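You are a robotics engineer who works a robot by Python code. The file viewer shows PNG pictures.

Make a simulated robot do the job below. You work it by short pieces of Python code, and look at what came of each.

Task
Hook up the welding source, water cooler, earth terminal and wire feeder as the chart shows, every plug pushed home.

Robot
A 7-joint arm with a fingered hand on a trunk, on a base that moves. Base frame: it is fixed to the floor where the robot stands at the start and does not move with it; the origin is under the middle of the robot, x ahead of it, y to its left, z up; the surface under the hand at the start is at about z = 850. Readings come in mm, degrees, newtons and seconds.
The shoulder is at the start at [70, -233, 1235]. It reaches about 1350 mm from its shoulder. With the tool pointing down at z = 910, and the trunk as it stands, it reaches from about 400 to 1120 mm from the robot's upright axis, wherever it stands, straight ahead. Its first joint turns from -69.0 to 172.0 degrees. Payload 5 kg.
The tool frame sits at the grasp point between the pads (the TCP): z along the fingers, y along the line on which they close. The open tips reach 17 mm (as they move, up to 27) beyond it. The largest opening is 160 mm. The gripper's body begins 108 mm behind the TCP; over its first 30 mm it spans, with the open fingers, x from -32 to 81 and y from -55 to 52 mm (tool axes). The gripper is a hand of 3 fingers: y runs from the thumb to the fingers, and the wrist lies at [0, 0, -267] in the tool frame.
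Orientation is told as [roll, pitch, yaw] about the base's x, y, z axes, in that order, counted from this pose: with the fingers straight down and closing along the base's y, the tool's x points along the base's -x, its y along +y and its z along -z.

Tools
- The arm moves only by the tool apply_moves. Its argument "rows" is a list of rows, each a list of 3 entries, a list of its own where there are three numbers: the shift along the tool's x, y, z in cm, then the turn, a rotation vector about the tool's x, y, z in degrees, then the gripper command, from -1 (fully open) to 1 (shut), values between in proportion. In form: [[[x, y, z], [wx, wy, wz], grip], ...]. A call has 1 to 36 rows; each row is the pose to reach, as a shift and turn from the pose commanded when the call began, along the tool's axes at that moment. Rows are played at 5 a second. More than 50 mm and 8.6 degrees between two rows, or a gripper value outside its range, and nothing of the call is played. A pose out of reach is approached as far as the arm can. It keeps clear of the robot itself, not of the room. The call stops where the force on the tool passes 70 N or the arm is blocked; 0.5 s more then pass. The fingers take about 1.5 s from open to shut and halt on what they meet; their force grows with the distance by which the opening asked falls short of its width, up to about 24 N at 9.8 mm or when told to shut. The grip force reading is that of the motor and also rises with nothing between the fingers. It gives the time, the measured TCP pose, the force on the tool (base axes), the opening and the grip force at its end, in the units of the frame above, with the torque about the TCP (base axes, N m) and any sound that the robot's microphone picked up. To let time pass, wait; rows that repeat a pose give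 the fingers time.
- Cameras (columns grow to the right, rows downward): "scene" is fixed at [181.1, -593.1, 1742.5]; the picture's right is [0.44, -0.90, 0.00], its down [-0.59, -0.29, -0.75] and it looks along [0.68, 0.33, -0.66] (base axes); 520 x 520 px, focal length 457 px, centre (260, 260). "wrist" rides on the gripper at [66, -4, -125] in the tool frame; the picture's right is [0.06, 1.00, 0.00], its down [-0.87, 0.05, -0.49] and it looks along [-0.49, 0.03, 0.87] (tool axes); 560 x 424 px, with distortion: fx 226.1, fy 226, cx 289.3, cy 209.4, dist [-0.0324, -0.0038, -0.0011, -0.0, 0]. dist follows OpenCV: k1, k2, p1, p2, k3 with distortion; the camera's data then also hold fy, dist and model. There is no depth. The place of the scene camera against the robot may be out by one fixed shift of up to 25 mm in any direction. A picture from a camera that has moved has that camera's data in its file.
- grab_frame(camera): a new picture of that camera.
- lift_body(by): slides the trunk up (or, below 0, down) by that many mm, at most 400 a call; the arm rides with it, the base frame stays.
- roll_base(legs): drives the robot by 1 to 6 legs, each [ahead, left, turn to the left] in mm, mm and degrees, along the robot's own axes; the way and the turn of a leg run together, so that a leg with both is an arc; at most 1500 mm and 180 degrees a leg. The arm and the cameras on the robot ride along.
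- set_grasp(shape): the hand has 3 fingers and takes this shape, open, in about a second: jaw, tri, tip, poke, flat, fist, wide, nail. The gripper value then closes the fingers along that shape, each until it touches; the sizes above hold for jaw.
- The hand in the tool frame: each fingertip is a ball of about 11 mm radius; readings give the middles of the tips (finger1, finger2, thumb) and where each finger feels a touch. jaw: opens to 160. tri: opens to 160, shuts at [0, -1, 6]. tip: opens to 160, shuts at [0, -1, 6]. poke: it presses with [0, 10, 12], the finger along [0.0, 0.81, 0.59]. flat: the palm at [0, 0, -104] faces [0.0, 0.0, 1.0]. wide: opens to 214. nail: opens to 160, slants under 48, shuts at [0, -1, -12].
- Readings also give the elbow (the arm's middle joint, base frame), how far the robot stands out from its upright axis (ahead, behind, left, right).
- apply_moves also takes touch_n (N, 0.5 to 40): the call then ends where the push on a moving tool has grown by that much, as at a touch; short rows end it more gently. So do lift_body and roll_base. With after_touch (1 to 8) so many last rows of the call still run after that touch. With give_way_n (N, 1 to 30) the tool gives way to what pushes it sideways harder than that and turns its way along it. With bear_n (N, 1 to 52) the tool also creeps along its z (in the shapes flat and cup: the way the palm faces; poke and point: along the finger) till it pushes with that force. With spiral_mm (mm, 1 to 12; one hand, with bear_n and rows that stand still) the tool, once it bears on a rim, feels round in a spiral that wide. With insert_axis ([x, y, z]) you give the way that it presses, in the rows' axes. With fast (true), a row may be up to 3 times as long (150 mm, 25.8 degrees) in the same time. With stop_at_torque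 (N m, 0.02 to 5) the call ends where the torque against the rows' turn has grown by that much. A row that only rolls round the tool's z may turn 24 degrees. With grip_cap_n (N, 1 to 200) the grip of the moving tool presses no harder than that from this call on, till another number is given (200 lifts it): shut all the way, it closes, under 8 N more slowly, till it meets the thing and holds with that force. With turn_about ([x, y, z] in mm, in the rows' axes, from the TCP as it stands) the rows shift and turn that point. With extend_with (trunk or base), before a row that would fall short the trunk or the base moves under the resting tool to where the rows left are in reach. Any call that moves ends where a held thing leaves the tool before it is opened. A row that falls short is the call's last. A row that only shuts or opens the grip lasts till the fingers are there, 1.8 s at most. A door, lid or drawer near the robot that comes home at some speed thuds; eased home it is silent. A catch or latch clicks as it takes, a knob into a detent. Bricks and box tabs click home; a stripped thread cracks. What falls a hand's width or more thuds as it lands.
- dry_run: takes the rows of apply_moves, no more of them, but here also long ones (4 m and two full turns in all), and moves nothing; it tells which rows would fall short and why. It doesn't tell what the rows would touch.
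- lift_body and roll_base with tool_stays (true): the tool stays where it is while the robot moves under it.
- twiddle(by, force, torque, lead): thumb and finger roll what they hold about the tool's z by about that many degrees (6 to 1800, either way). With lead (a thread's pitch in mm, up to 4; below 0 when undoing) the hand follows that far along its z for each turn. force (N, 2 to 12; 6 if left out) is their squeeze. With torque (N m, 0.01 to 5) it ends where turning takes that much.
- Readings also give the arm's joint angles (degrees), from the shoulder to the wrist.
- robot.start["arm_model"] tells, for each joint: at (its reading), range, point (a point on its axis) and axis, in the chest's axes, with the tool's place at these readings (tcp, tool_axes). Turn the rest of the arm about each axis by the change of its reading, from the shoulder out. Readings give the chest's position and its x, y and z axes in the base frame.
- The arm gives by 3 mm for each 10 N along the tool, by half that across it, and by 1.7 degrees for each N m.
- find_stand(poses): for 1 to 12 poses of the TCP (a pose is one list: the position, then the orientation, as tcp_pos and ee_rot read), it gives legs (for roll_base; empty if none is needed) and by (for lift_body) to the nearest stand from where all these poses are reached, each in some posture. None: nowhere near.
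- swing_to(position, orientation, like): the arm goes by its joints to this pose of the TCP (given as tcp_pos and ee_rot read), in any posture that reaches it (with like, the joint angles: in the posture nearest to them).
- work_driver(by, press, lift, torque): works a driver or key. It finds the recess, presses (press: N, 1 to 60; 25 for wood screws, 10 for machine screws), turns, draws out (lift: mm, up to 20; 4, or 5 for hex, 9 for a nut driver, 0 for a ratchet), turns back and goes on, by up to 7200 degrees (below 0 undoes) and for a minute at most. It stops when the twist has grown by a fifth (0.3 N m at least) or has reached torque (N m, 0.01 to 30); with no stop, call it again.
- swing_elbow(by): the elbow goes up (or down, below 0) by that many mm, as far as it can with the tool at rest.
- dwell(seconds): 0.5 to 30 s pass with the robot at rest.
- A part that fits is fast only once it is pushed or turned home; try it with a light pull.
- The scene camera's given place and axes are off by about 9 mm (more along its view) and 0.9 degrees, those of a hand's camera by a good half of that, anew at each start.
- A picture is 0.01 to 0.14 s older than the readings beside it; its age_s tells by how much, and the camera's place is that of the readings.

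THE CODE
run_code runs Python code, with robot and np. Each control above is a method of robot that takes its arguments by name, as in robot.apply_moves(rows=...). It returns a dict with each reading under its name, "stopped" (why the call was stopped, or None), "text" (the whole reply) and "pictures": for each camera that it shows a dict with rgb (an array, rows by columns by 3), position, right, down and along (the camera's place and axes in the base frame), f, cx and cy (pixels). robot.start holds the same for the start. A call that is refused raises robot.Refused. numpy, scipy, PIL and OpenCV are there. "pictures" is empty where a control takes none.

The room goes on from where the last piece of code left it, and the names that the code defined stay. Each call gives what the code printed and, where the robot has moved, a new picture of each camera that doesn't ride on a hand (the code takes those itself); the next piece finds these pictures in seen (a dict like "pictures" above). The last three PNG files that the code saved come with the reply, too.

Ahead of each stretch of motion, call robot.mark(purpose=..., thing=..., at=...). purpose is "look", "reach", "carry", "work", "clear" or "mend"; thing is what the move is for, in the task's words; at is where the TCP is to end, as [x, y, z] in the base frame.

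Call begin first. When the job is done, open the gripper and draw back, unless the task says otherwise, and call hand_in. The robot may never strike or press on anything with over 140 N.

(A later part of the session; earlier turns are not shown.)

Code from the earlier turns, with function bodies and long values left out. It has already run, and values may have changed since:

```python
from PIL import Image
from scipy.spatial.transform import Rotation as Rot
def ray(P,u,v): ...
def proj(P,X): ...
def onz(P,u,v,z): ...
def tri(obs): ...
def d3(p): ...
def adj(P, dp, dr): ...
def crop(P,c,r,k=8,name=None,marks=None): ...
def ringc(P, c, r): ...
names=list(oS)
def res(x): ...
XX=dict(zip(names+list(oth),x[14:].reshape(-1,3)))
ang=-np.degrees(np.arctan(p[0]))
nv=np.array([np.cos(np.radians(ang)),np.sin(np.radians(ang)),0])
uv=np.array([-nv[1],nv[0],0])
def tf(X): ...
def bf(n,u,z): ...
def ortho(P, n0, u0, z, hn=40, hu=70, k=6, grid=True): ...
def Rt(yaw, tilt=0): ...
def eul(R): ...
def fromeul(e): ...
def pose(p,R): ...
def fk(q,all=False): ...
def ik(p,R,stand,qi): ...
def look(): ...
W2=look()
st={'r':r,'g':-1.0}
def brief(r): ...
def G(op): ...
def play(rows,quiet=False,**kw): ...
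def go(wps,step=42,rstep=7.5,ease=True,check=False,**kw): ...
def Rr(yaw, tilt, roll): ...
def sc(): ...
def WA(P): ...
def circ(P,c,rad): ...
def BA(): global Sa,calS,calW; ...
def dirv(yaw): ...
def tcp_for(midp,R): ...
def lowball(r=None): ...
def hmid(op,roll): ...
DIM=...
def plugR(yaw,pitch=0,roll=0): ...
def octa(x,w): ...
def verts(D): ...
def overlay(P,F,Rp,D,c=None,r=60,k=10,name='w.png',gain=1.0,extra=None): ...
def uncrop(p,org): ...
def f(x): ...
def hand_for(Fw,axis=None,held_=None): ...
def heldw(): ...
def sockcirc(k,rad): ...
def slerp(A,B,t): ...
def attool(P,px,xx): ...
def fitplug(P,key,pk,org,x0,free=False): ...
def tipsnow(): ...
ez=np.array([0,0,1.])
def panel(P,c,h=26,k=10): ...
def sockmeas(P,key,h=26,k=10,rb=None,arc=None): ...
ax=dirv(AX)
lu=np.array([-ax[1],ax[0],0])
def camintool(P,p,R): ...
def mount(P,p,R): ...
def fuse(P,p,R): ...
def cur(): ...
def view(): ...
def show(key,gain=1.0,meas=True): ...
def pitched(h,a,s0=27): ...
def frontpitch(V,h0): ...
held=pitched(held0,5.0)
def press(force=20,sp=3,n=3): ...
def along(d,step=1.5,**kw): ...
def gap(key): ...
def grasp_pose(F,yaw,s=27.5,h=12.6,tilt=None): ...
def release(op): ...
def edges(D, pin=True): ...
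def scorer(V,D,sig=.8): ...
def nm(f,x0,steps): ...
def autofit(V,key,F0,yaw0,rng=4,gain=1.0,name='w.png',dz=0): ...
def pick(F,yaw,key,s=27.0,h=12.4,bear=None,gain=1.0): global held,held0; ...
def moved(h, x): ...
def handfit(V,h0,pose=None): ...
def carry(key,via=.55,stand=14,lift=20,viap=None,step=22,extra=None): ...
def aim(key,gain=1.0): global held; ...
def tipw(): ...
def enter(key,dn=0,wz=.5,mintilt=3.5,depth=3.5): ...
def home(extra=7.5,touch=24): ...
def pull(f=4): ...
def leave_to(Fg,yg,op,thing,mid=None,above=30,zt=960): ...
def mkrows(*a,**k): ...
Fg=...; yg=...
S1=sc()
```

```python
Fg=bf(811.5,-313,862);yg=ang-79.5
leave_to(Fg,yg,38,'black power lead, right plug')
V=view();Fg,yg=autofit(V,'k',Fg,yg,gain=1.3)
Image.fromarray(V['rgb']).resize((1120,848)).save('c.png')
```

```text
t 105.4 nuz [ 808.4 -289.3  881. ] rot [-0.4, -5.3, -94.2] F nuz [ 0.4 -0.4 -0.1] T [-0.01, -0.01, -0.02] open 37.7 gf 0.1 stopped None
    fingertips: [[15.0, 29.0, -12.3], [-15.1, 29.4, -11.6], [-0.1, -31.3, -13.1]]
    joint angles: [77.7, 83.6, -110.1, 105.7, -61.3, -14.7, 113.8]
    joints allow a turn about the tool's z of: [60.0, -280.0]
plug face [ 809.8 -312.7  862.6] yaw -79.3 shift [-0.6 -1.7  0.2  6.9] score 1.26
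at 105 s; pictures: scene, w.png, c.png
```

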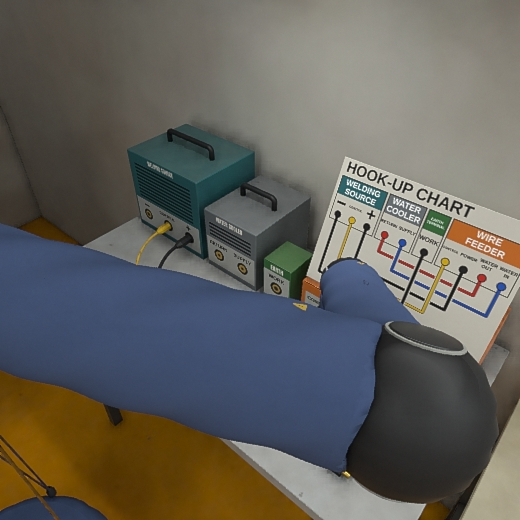

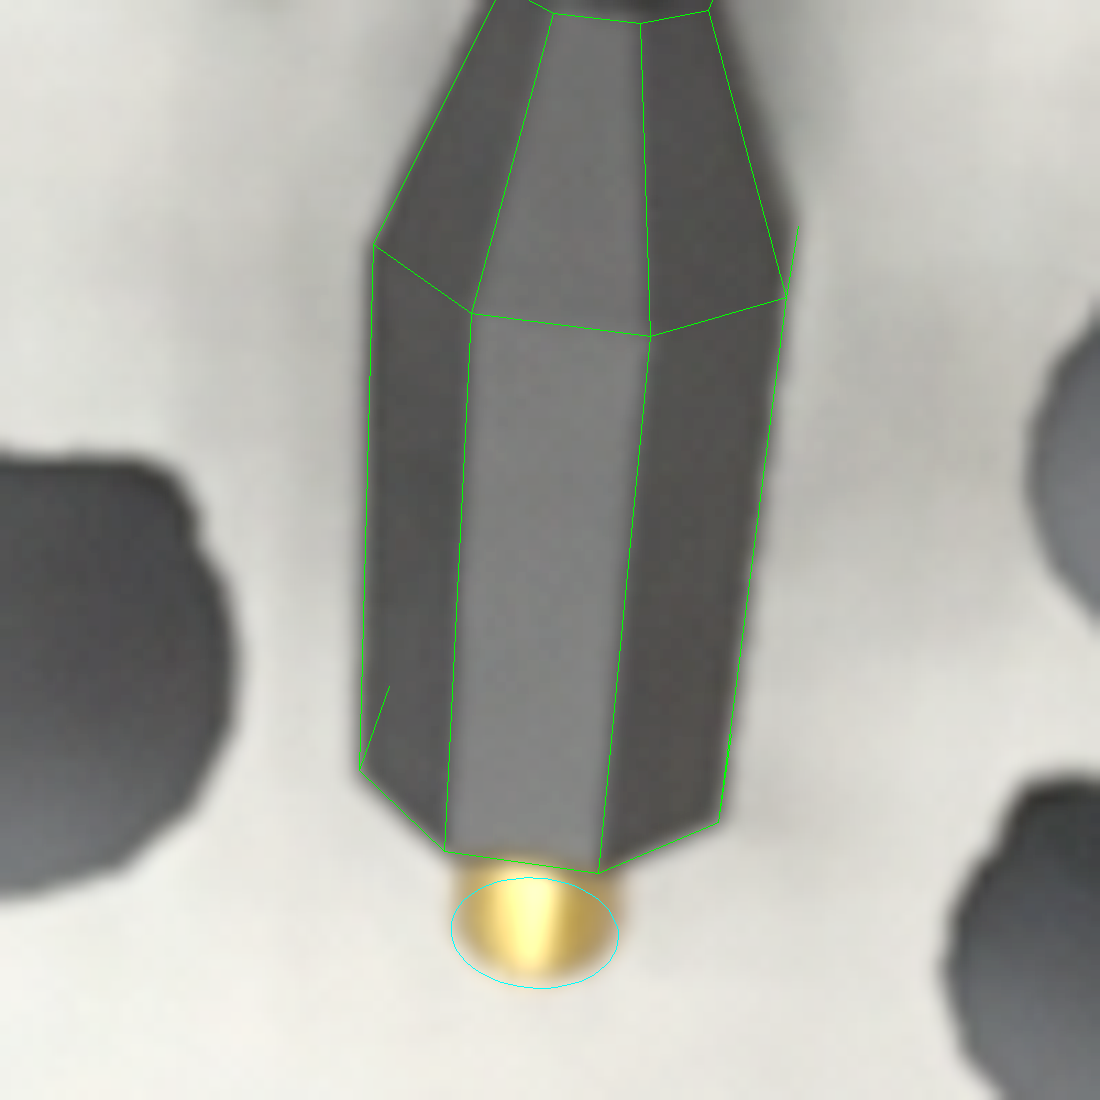

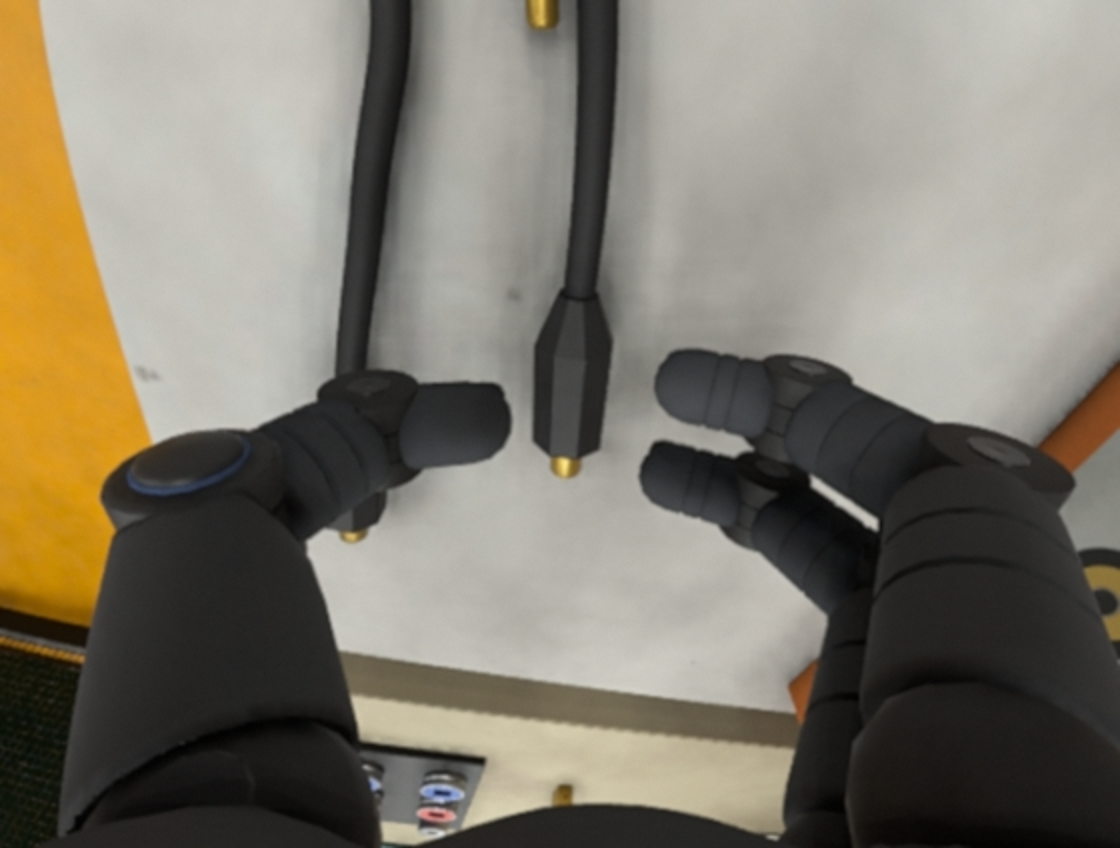

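```python
for k in names:
    u_=XX[k]@uv;XX[k]=XX[k]+nv*-1.5+uv*(1.35+(395-u_)*.0028)+ez*.3
st['thing']='black power lead, plug for the wire feeder POWER socket'
pick(Fg,yg,'k',s=26.8,h=13.0,gain=1.5)
Image.open('w.png').save('c.png')
if st['r']['gripper_force']>14:
    carry('power',viap=bf(885,-258,895),via=.5);aim('power',gain=2)
```

```text
t 108.4 nuz [ 804.3 -286.8  851.9] rot [0.2, -4.9, -94.6] F nuz [ 0.  -0.1  0.4] T [-0.03, -0.03, -0.01] open 18.5 gf 23.7 stopped None
    mean force: [-0.02, 0.02, 0.07]
    fingertips: [[15.8, 19.1, -11.6], [-14.9, 19.1, -12.3], [0.0, -22.0, -13.5]]
    touch: [[12.6, 10.8, -11.6], [-15.2, 12.3, -11.1], [0.2, -13.2, -14.6]]
    joint angles: [74.8, 82.6, -111.0, 104.4, -57.0, -15.3, 113.5]
    joints allow a turn about the tool's z of: [60.0, -280.0]
[[ 820.  -266.9  862.2]
 [ 825.6 -296.9  865.5]
 [ 782.5 -289.7  865.3]]
plug face [ 806.8 -313.9  862.4] yaw -81.1 shift [ 0.6 -2.6 -1.8  3.8] score 1.02
in hand [-28.5  -1.9  -8.3] [-57.1  -1.5   5. ]
t 111.8 nuz [ 946.8 -210.1  899.2] rot [0.4, -4.7, -13.9] F nuz [ 0.1  2.1 -1.4] T [0.04, -0.05, -0.29] open 17.9 gf 23.9 stopped None
    fingertips: [[15.8, 19.1, -11.6], [-15.1, 18.3, -12.0], [0.0, -22.0, -13.5]]
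    touch: [[13.3, 10.6, -10.2], [-14.5, 9.6, -10.8], [-0.8, -14.0, -14.2]]
    joint angles: [80.9, 73.3, -109.1, 95.5, -58.4, -7.9, 34.3]
    joints allow a turn about the tool's z of: [140.0, -210.0]
pitch,slide,side,yaw,roll,lift [ 4.6 -0.5 -1.  -5.3 -2.9  0.5] 0.92
power du,dz -0.02 0.29 r 12.71 43
tip to socket (map) [13.1  5.6 -3.5] (picture) [13.1  5.6 -3.2] axis [56.8 -5.9  4.4]
at 112 s; pictures: scene, c.png, w.png
```

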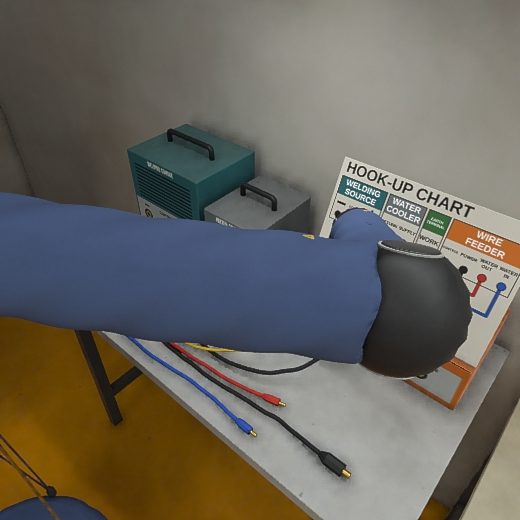

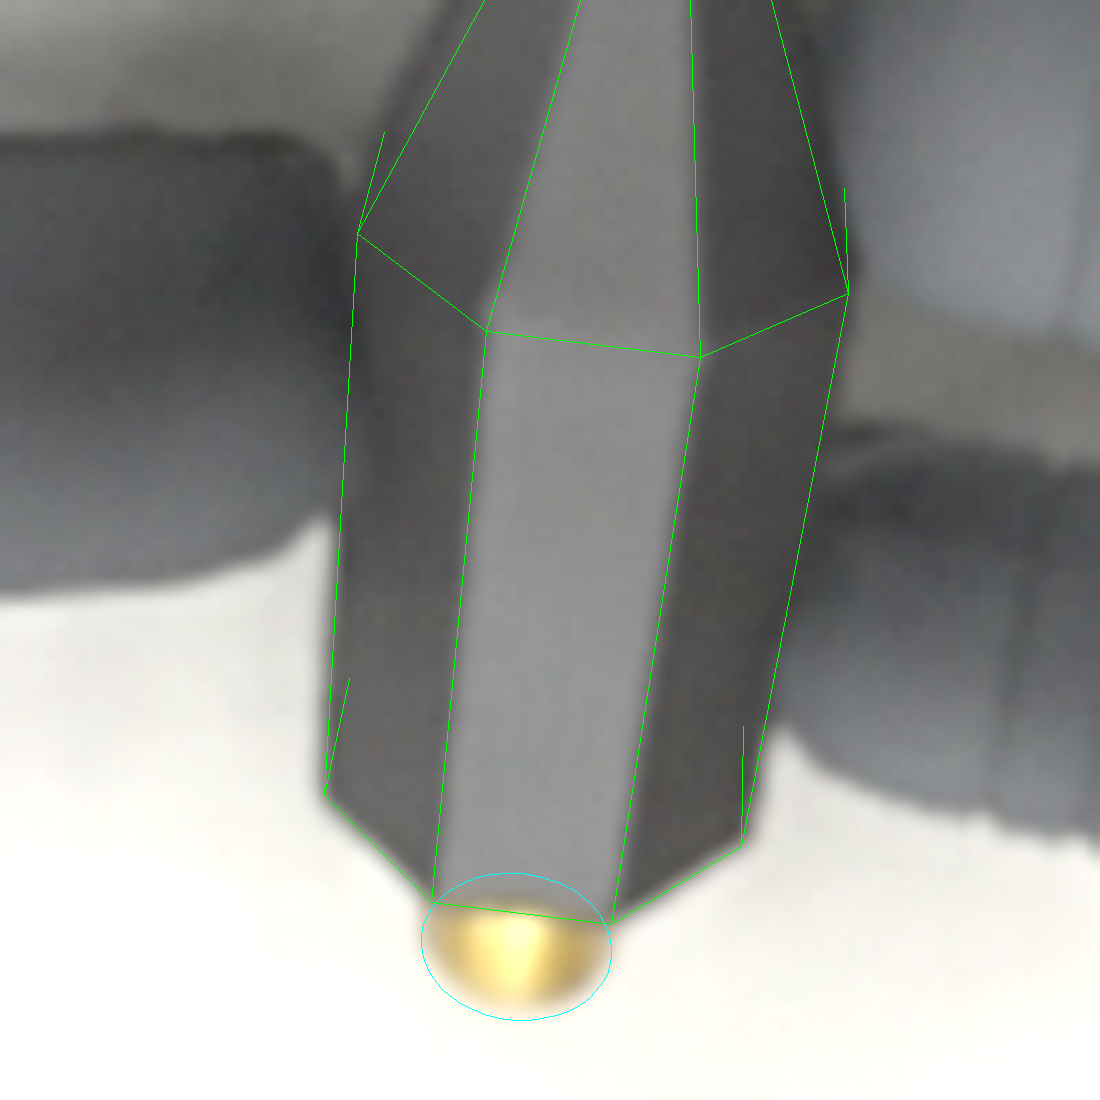

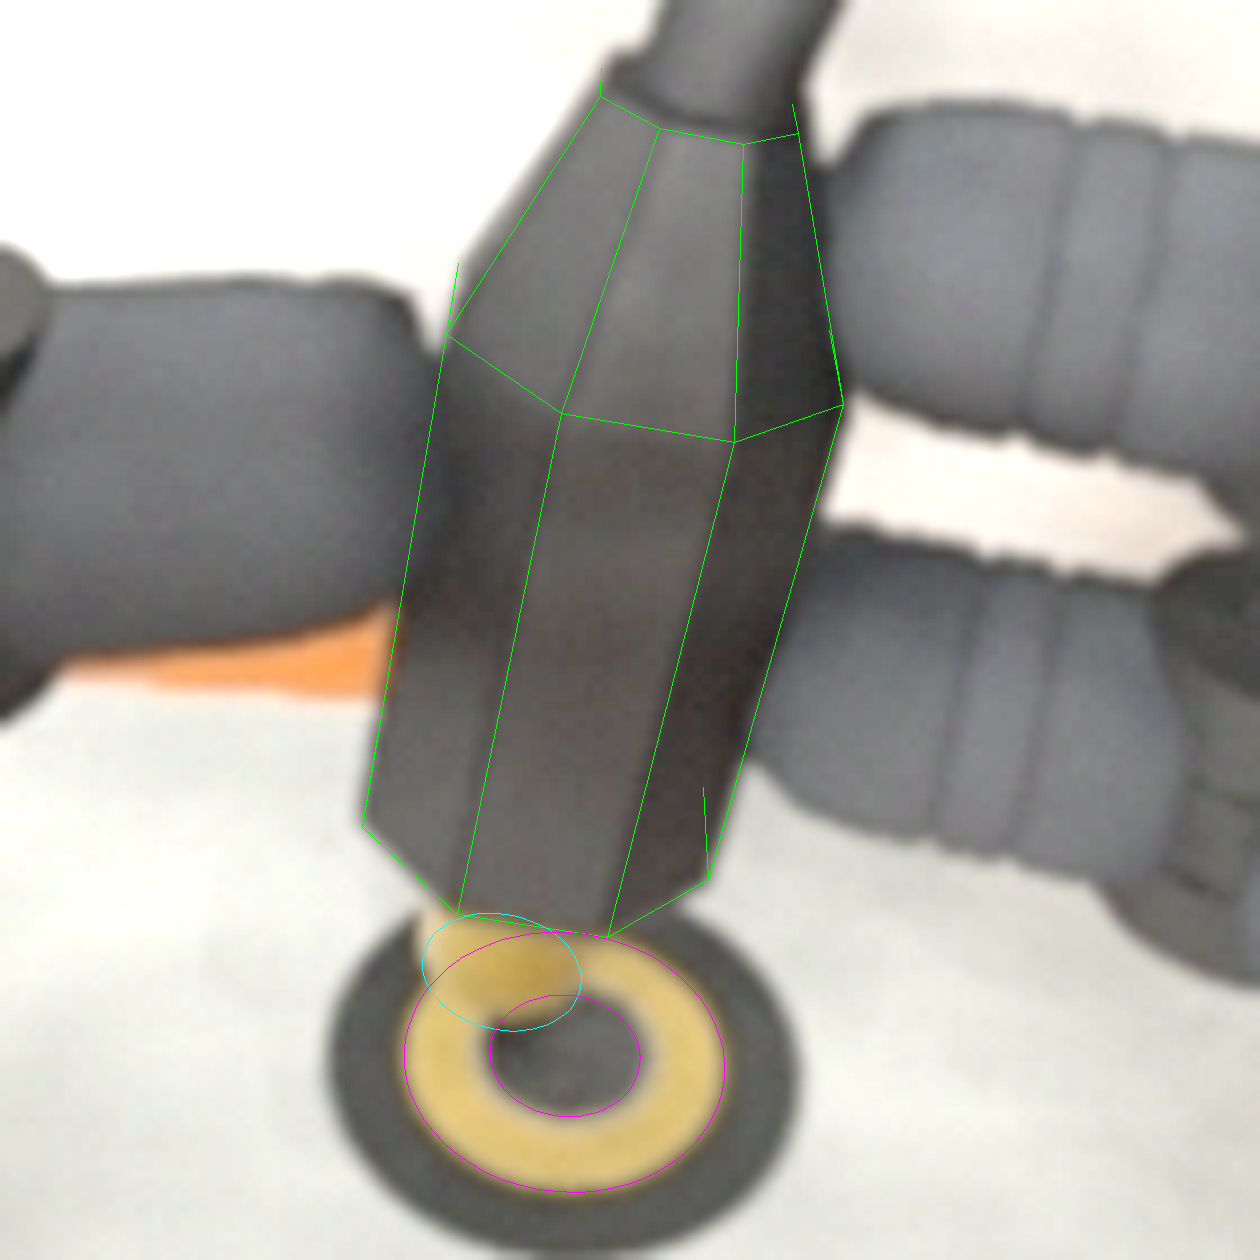

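```python
aim('power',gain=1.6);Image.open('w.png').save('c.png')
if enter('power',dn=0,wz=.3,mintilt=2.5):print('snapped',home(extra=6.5))
```

```text
pitch,slide,side,yaw,roll,lift [ 4.7 -0.6 -1.  -5.6 -3.5  0.6] 0.93
power du,dz -0.11 0.21 r 12.71 43
tip to socket (map) [13.2  5.9 -3.6] (picture) [13.2  5.8 -3.4] axis [56.8 -6.2  4.4]
t 113.4 nuz [ 961.9 -208.6  897.5] rot [-0.3, -2.6, -7.2] F nuz [-1.3  3.3 -0.8] T [-0.04, -0.09, -0.3] open 17.7 gf 24.5 stopped None
    fingertips: [[15.8, 19.1, -11.6], [-15.8, 17.2, -12.8], [0.8, -21.6, -12.8]]
    touch: [[13.4, 11.1, -11.3], [-14.7, 10.2, -12.1], [-1.3, -14.1, -14.0]]
    joint angles: [81.2, 70.6, -109.1, 91.7, -60.4, -5.5, 27.2]
    joints allow a turn about the tool's z of: [150.0, -200.0]
tip depth [ 3.   0.7 -0.3]
t 115.7 nuz [ 971.  -207.9  897.7] rot [-0.3, -2.6, -6.9] F nuz [-6.4  1.5 -1.9] T [-0.01, -0.12, -0.13] open 18.5 gf 24.3 stopped stopped in row 8: the force on the tool changed by as much as was asked; the commanded pose now lies on the row's line, as far along as the tool got
    fingertips: [[14.8, 19.5, -11.9], [-15.3, 18.7, -13.2], [-0.2, -23.1, -13.5]]
    touch: [[14.1, 12.9, -11.3], [-14.5, 9.8, -12.3], [-2.4, -14.1, -14.2]]
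    joint angles: [80.9, 69.9, -108.5, 90.3, -60.7, -5.0, 26.3]
    joints allow a turn about the tool's z of: [150.0, -200.0]
    stopped in row 8: the force on the tool changed by as much as was asked; the commanded pose now lies on the row's line, as far along as the tool got
face gap 3.95062839872592
snapped False
at 116 s; pictures: scene, c.png, w.png
```

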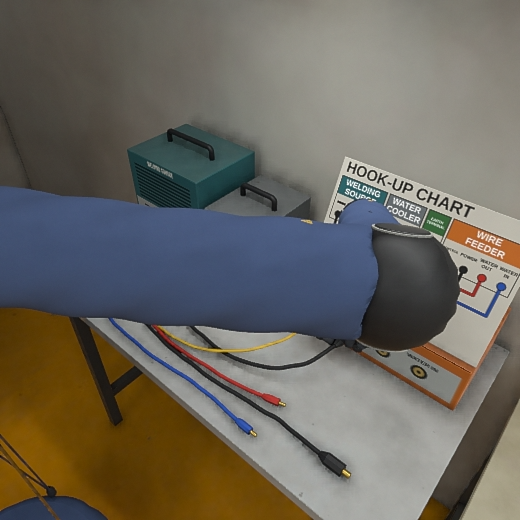

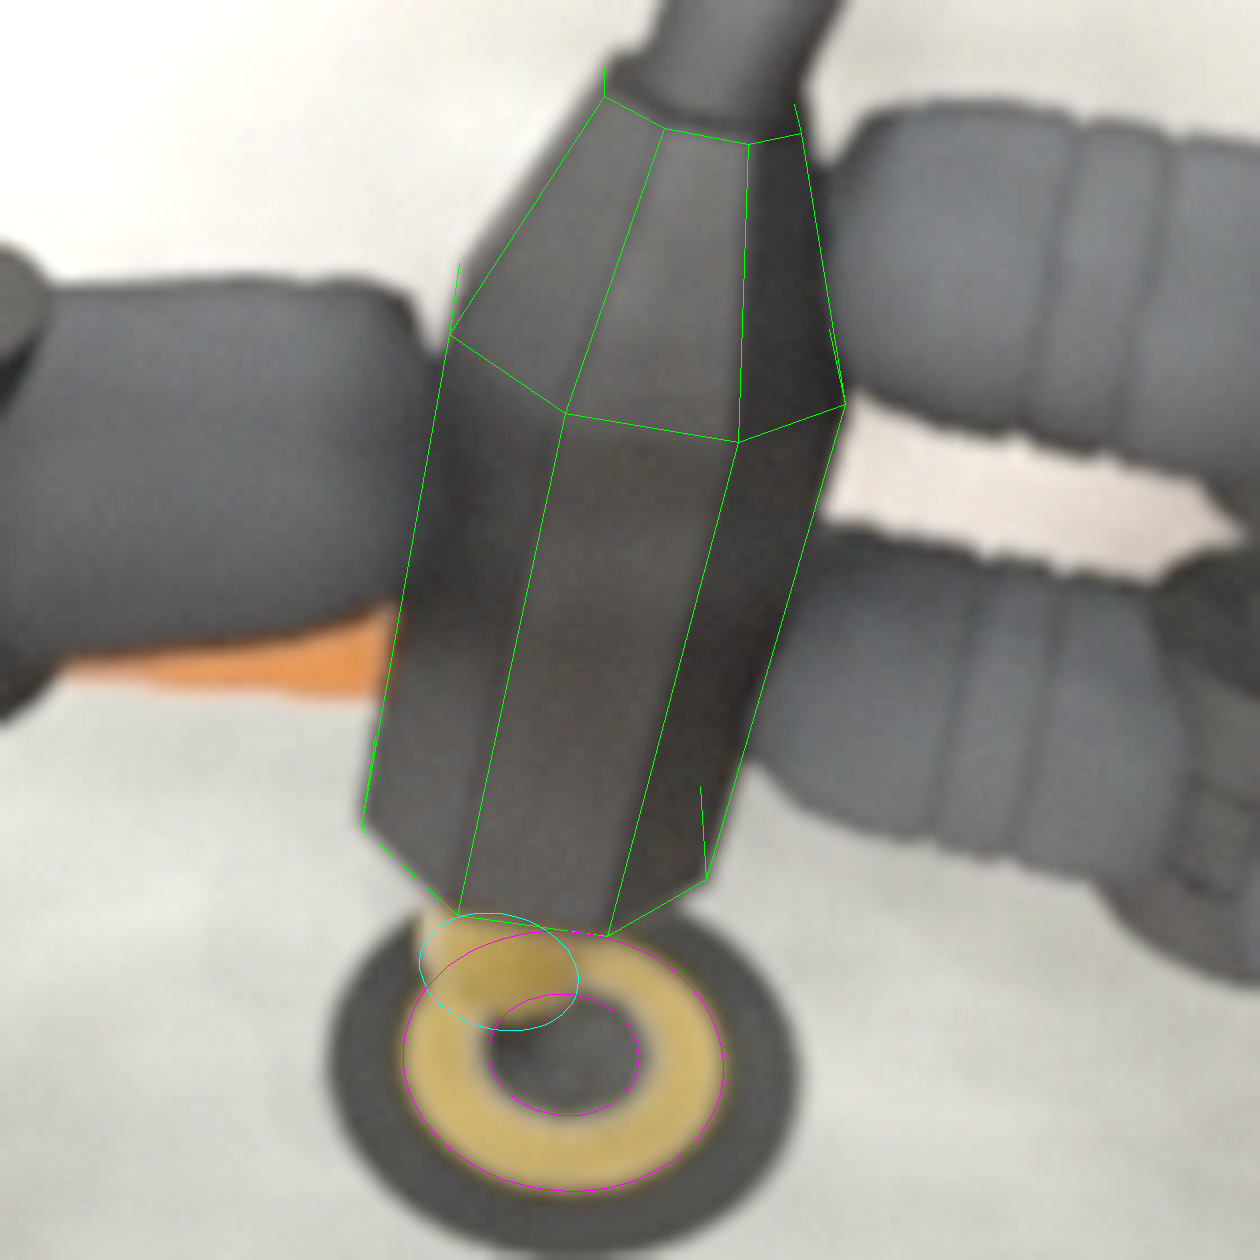

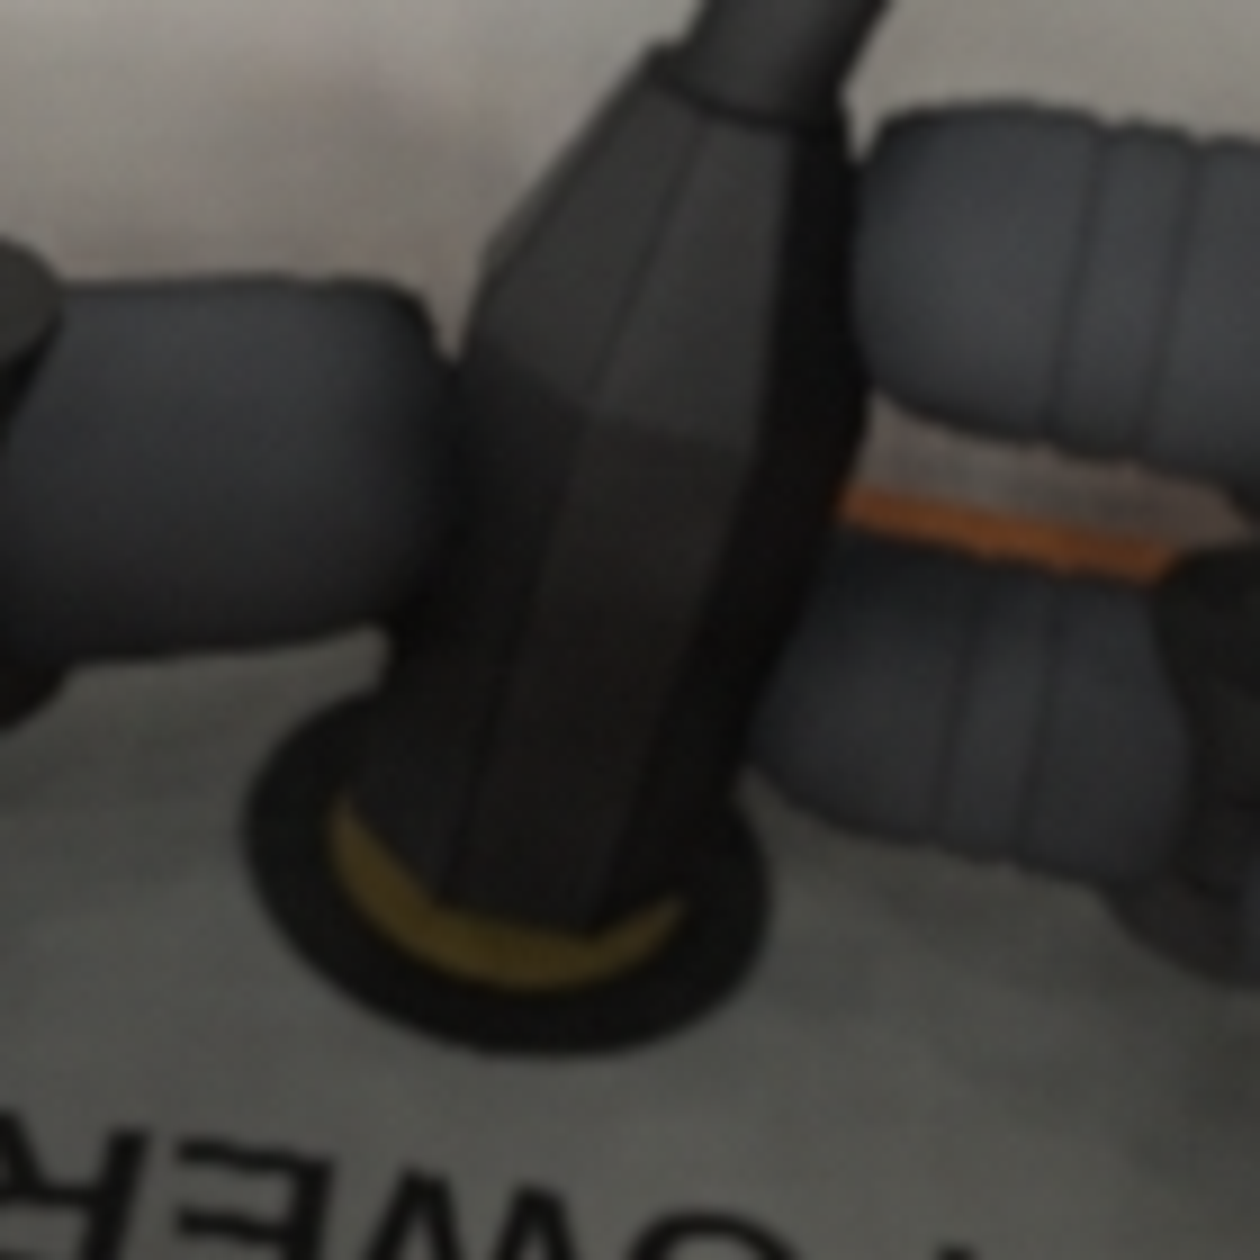

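```python
def straighten(h0,over=1.0,mintilt=1.5,push=None,touch=27):
    global held
    V=view();held=handfit(V,h0);F,Rp=heldw();a=Rp[:,0];B=np.array([ax,lu,ez]);gp=(st['c']-F)@ax
    print('axis',B@a*57.3,'gap',gp,'off',B@(F+a*gp-st['c']))
    overlay(V,F,Rp,held['D'],c=(290,232),r=70,k=9,gain=2,name='c.png')
    p,R=cur();dy=-np.degrees(np.arctan2(a@lu,a@ax))*over;dp=np.degrees(np.arcsin(a[2]));t=np.degrees(np.arcsin(R[:,2]@ax));dp=min(dp,t-mintilt)
    dR=(Rot.from_rotvec(lu*np.radians(dp))*Rot.from_euler('z',dy,degrees=True)).as_matrix();piv=F+a*(gp+4);print('turn',dy,dp)
    pn=piv+dR@(p-piv);Rn=dR@R
    r=go([(pn,Rn),(pn+ax*(push or gp+5),Rn)],step=2,rstep=2,ease=False,touch_n=touch)
    print('face gap',(st['c']-heldw()[0])@ax);V=view();crop(V,(290,232),70,9,'w.png');return 'snap' in r['text']
print(straighten(held,over=1.2,mintilt=1.0,touch=22))
```

```text
pitch,slide,side,yaw,roll,lift [ 0.9 -0.5  0.5 -3.5 -0.1  0.4] 0.82
axis [57.1 -2.8  3.3] gap 4.239467963441828 off [-0.  -0.5  0.3]
turn 3.375373029239231 1.6444863305276156
t 117.9 nuz [ 974.5 -209.4  897.2] rot [0.1, -1.0, -3.6] F nuz [-1.   2.1 -2.9] T [-0.02, -0.09, -0.22] open 18.8 gf 23.9 stopped stopped in row 7: the force on the tool changed by as much as was asked; the commanded pose now lies on the row's line, as far along as the tool got
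    fingertips: [[14.9, 20.6, -11.4], [-15.5, 18.0, -12.3], [-0.1, -20.8, -13.8]]
    touch: [[14.4, 13.6, -10.8], [-13.0, 8.9, -12.1], [-2.3, -13.1, -13.8]]
    joint angles: [81.0, 69.2, -108.3, 88.7, -62.1, -3.3, 22.5]
    joints allow a turn about the tool's z of: [150.0, -200.0]
    heard: snap
    stopped in row 7: the force on the tool changed by as much as was asked; the commanded pose now lies on the row's line, as far along as the tool got
face gap 0.4879599202410048
True
at 118 s; pictures: scene, c.png, w.png
```

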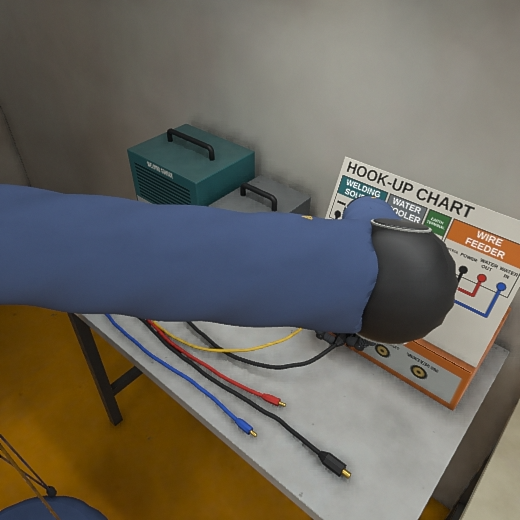

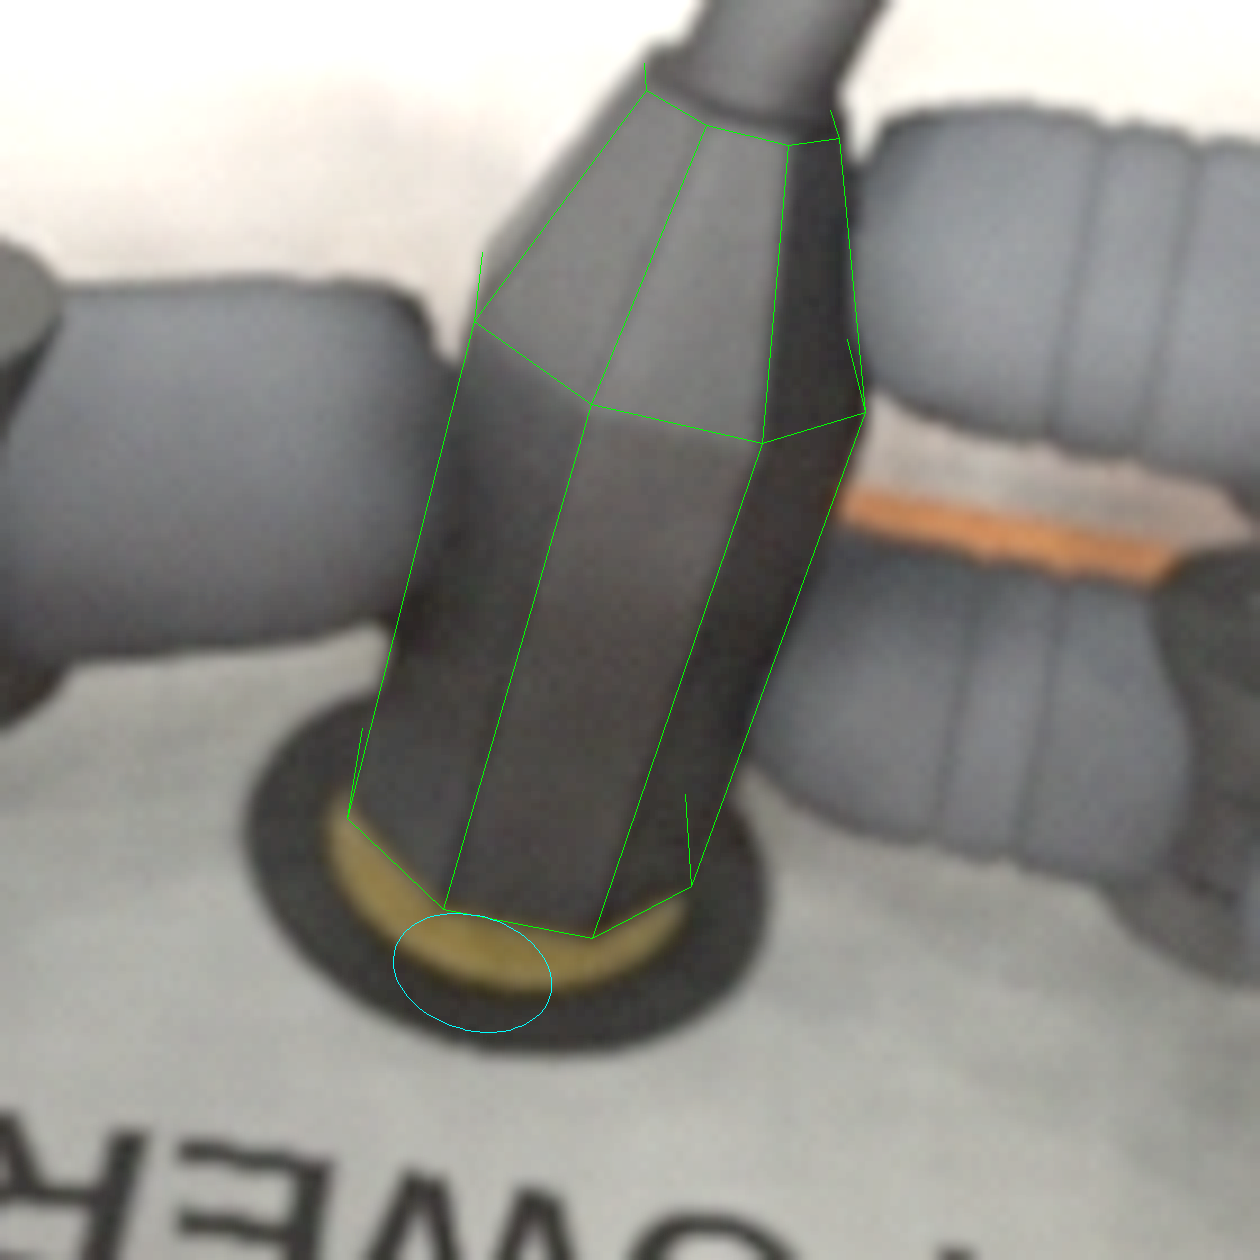

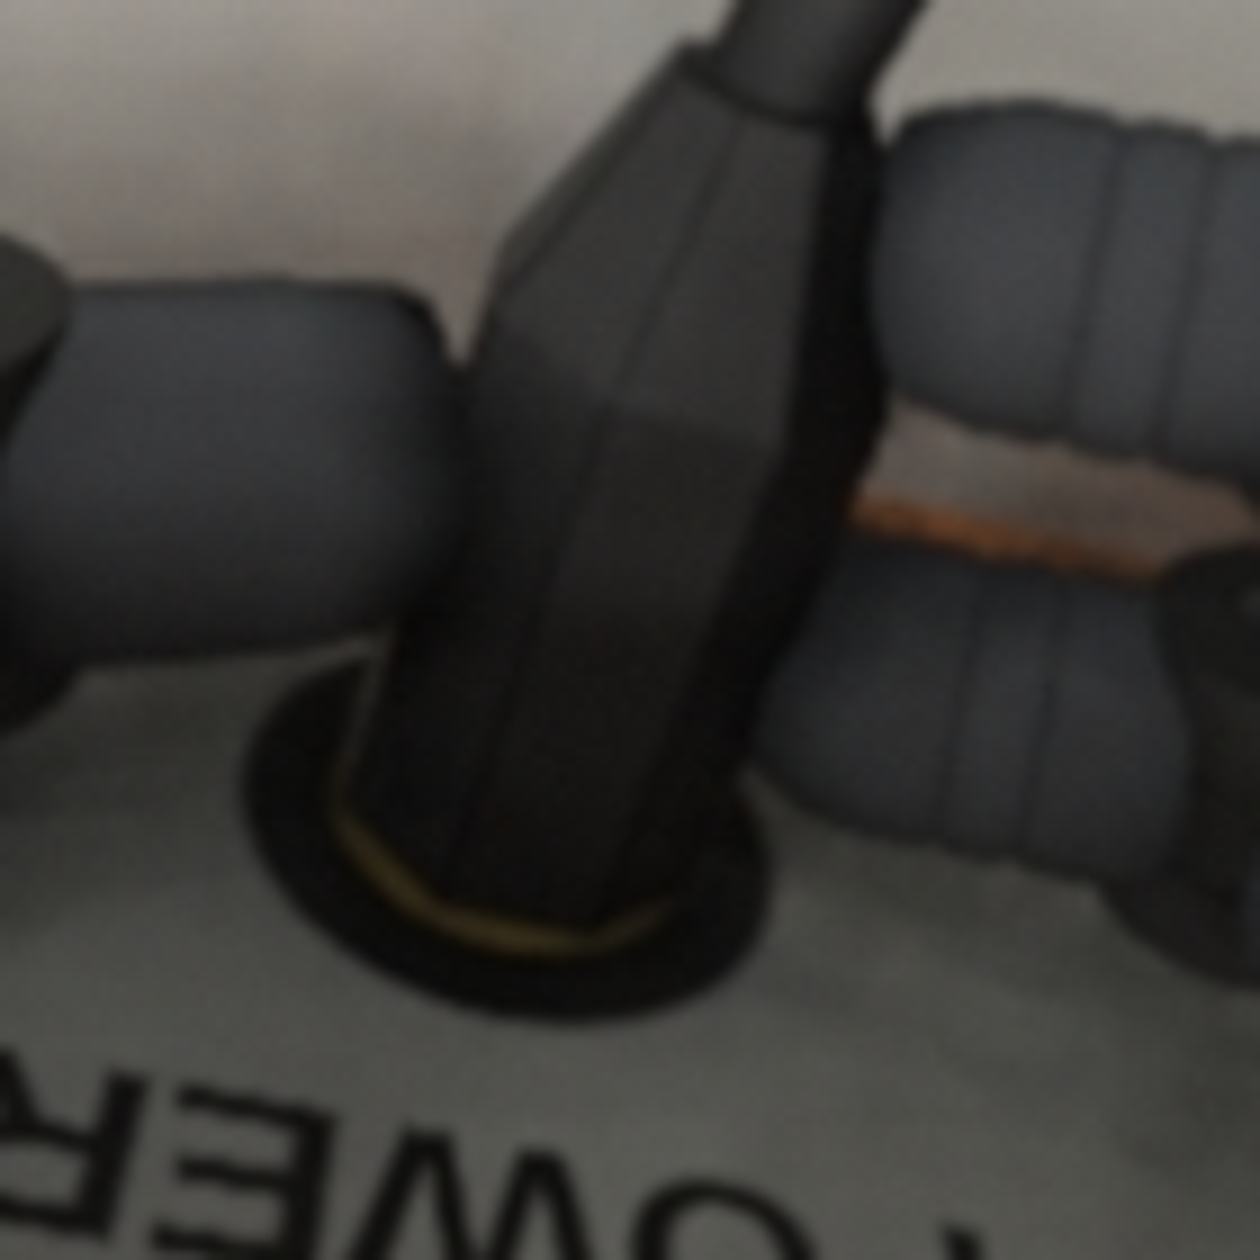

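```python
along(9.5,step=2.5,touch_n=28);V=view();a=crop(V,(280,245),40,10)
pull(4);V=view();b=crop(V,(280,245),40,10)
Image.fromarray((255*np.clip(np.hstack([a,b])/255*2.5,0,1)**.8).astype(np.uint8)).save('c.png')
```

```text
t 119.1 nuz [ 975.9 -209.1  898.4] rot [0.1, -0.9, -3.6] F nuz [-19.9   3.9  -0.2] T [-0.12, -0.31, -0.19] open 18.8 gf 24.2 stopped None
    fingertips: [[14.9, 21.8, -10.4], [-15.5, 18.0, -12.3], [-0.1, -20.8, -13.8]]
    touch: [[13.6, 14.1, -11.8], [-13.9, 11.4, -11.5], [-2.1, -11.7, -13.8]]
    joint angles: [80.8, 68.6, -108.2, 87.7, -62.3, -2.9, 22.1]
    joints allow a turn about the tool's z of: [150.0, -200.0]
t 120.1 nuz [ 975.3 -208.8  897.6] rot [0.1, -0.9, -3.6] F nuz [ 1.9  0.7 -2.9] T [0.02, 0.01, -0.18] open 18.7 gf 23.5 stopped None
    fingertips: [[15.4, 21.6, -10.7], [-15.5, 18.0, -12.3], [-0.1, -20.8, -13.8]]
    touch: [[14.1, 13.5, -11.4], [-12.6, 9.7, -11.6], [-2.1, -13.1, -14.0]]
    joint angles: [80.8, 69.1, -108.0, 88.5, -62.4, -3.3, 22.4]
    joints allow a turn about the tool's z of: [150.0, -200.0]
at 120 s; pictures: scene, c.png
```

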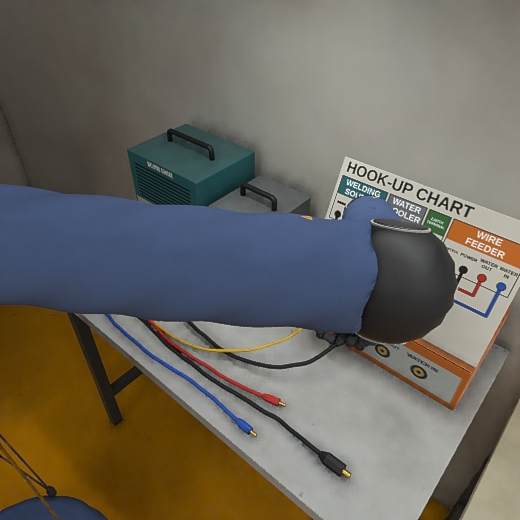

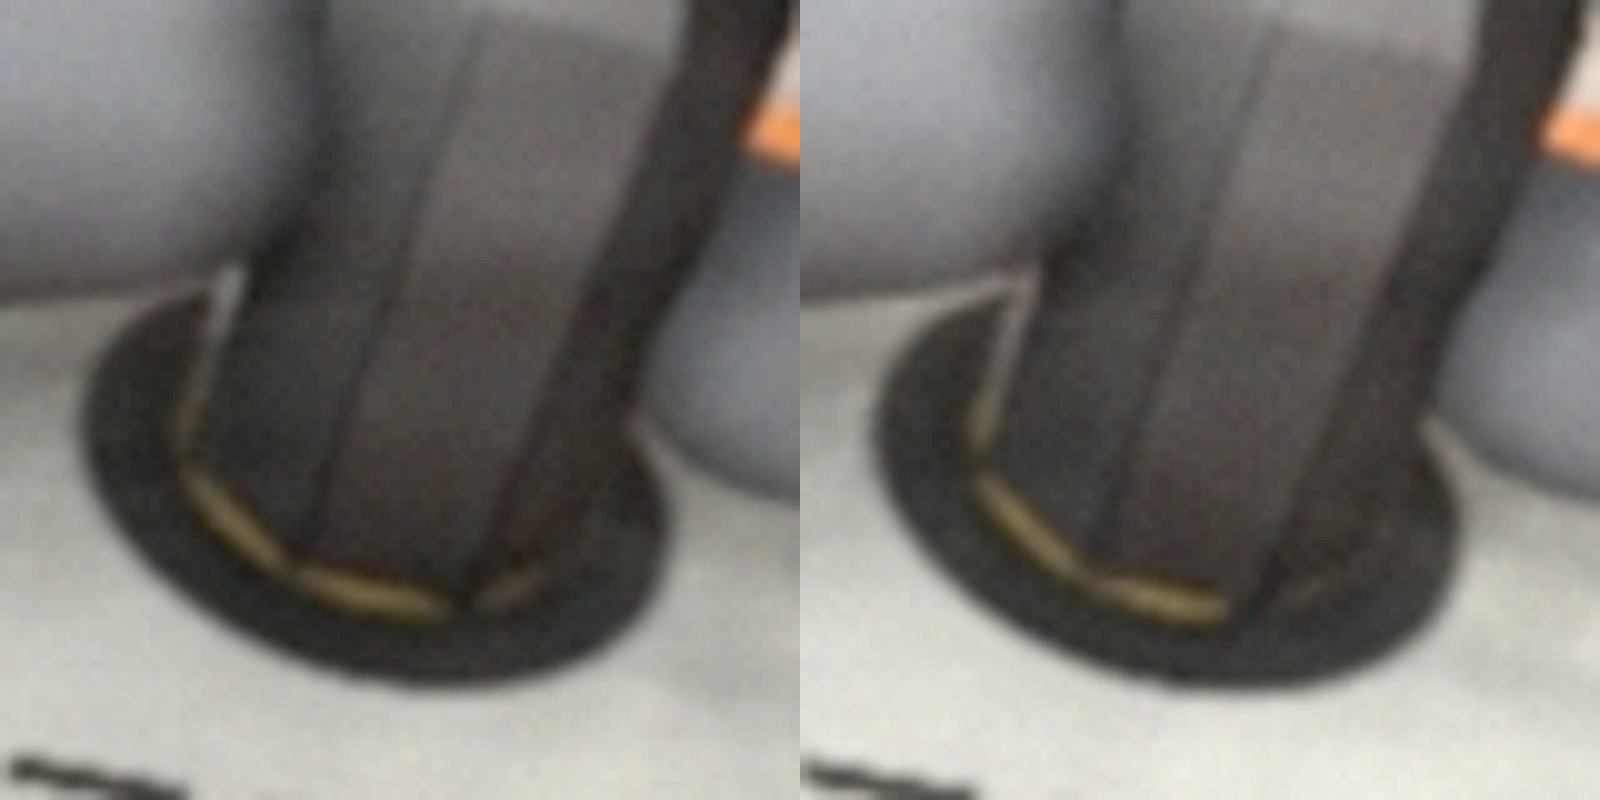

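```python
a=np.hstack([ortho(S1,745,500,859,90,90,5),ortho(WA(W2),745,500,859,90,90,5)]);Image.fromarray(a).save('s.png')
DIM['r']=dict(L=29,w=17,Lt=12,wt=10,Lp=16,dp=8.5)
Fg=bf(775.5,536,858.5);yg=ang+89
leave_to(Fg,yg,31,'red water hose, left plug',zt=965)
V=view();Fg,yg=autofit(V,'r',Fg,yg,gain=1.4,rng=5.3)
Image.fromarray(V['rgb']).resize((1120,848)).save('c.png')
```

```text
t 126.1 nuz [773.9 509.2 881.9] rot [0.0, -4.8, 74.0] F nuz [ 0.2  1.2 -0.9] T [-0.06, 0.05, 0.04] open 30.6 gf 0.1 stopped None
    fingertips: [[15.4, 26.7, -11.9], [-14.7, 26.3, -10.6], [0.5, -27.3, -13.5]]
    joint angles: [78.5, 13.4, -107.5, 96.1, -66.3, -14.1, 6.6]
    joints allow a turn about the tool's z of: [170.0, -190.0]
plug face [777.6 538.2 858.9] yaw 89.1 shift [ 2.2 -2.1  0.1 -7.1] score 0.74
at 126 s; pictures: scene, s.png, w.png, c.png
```

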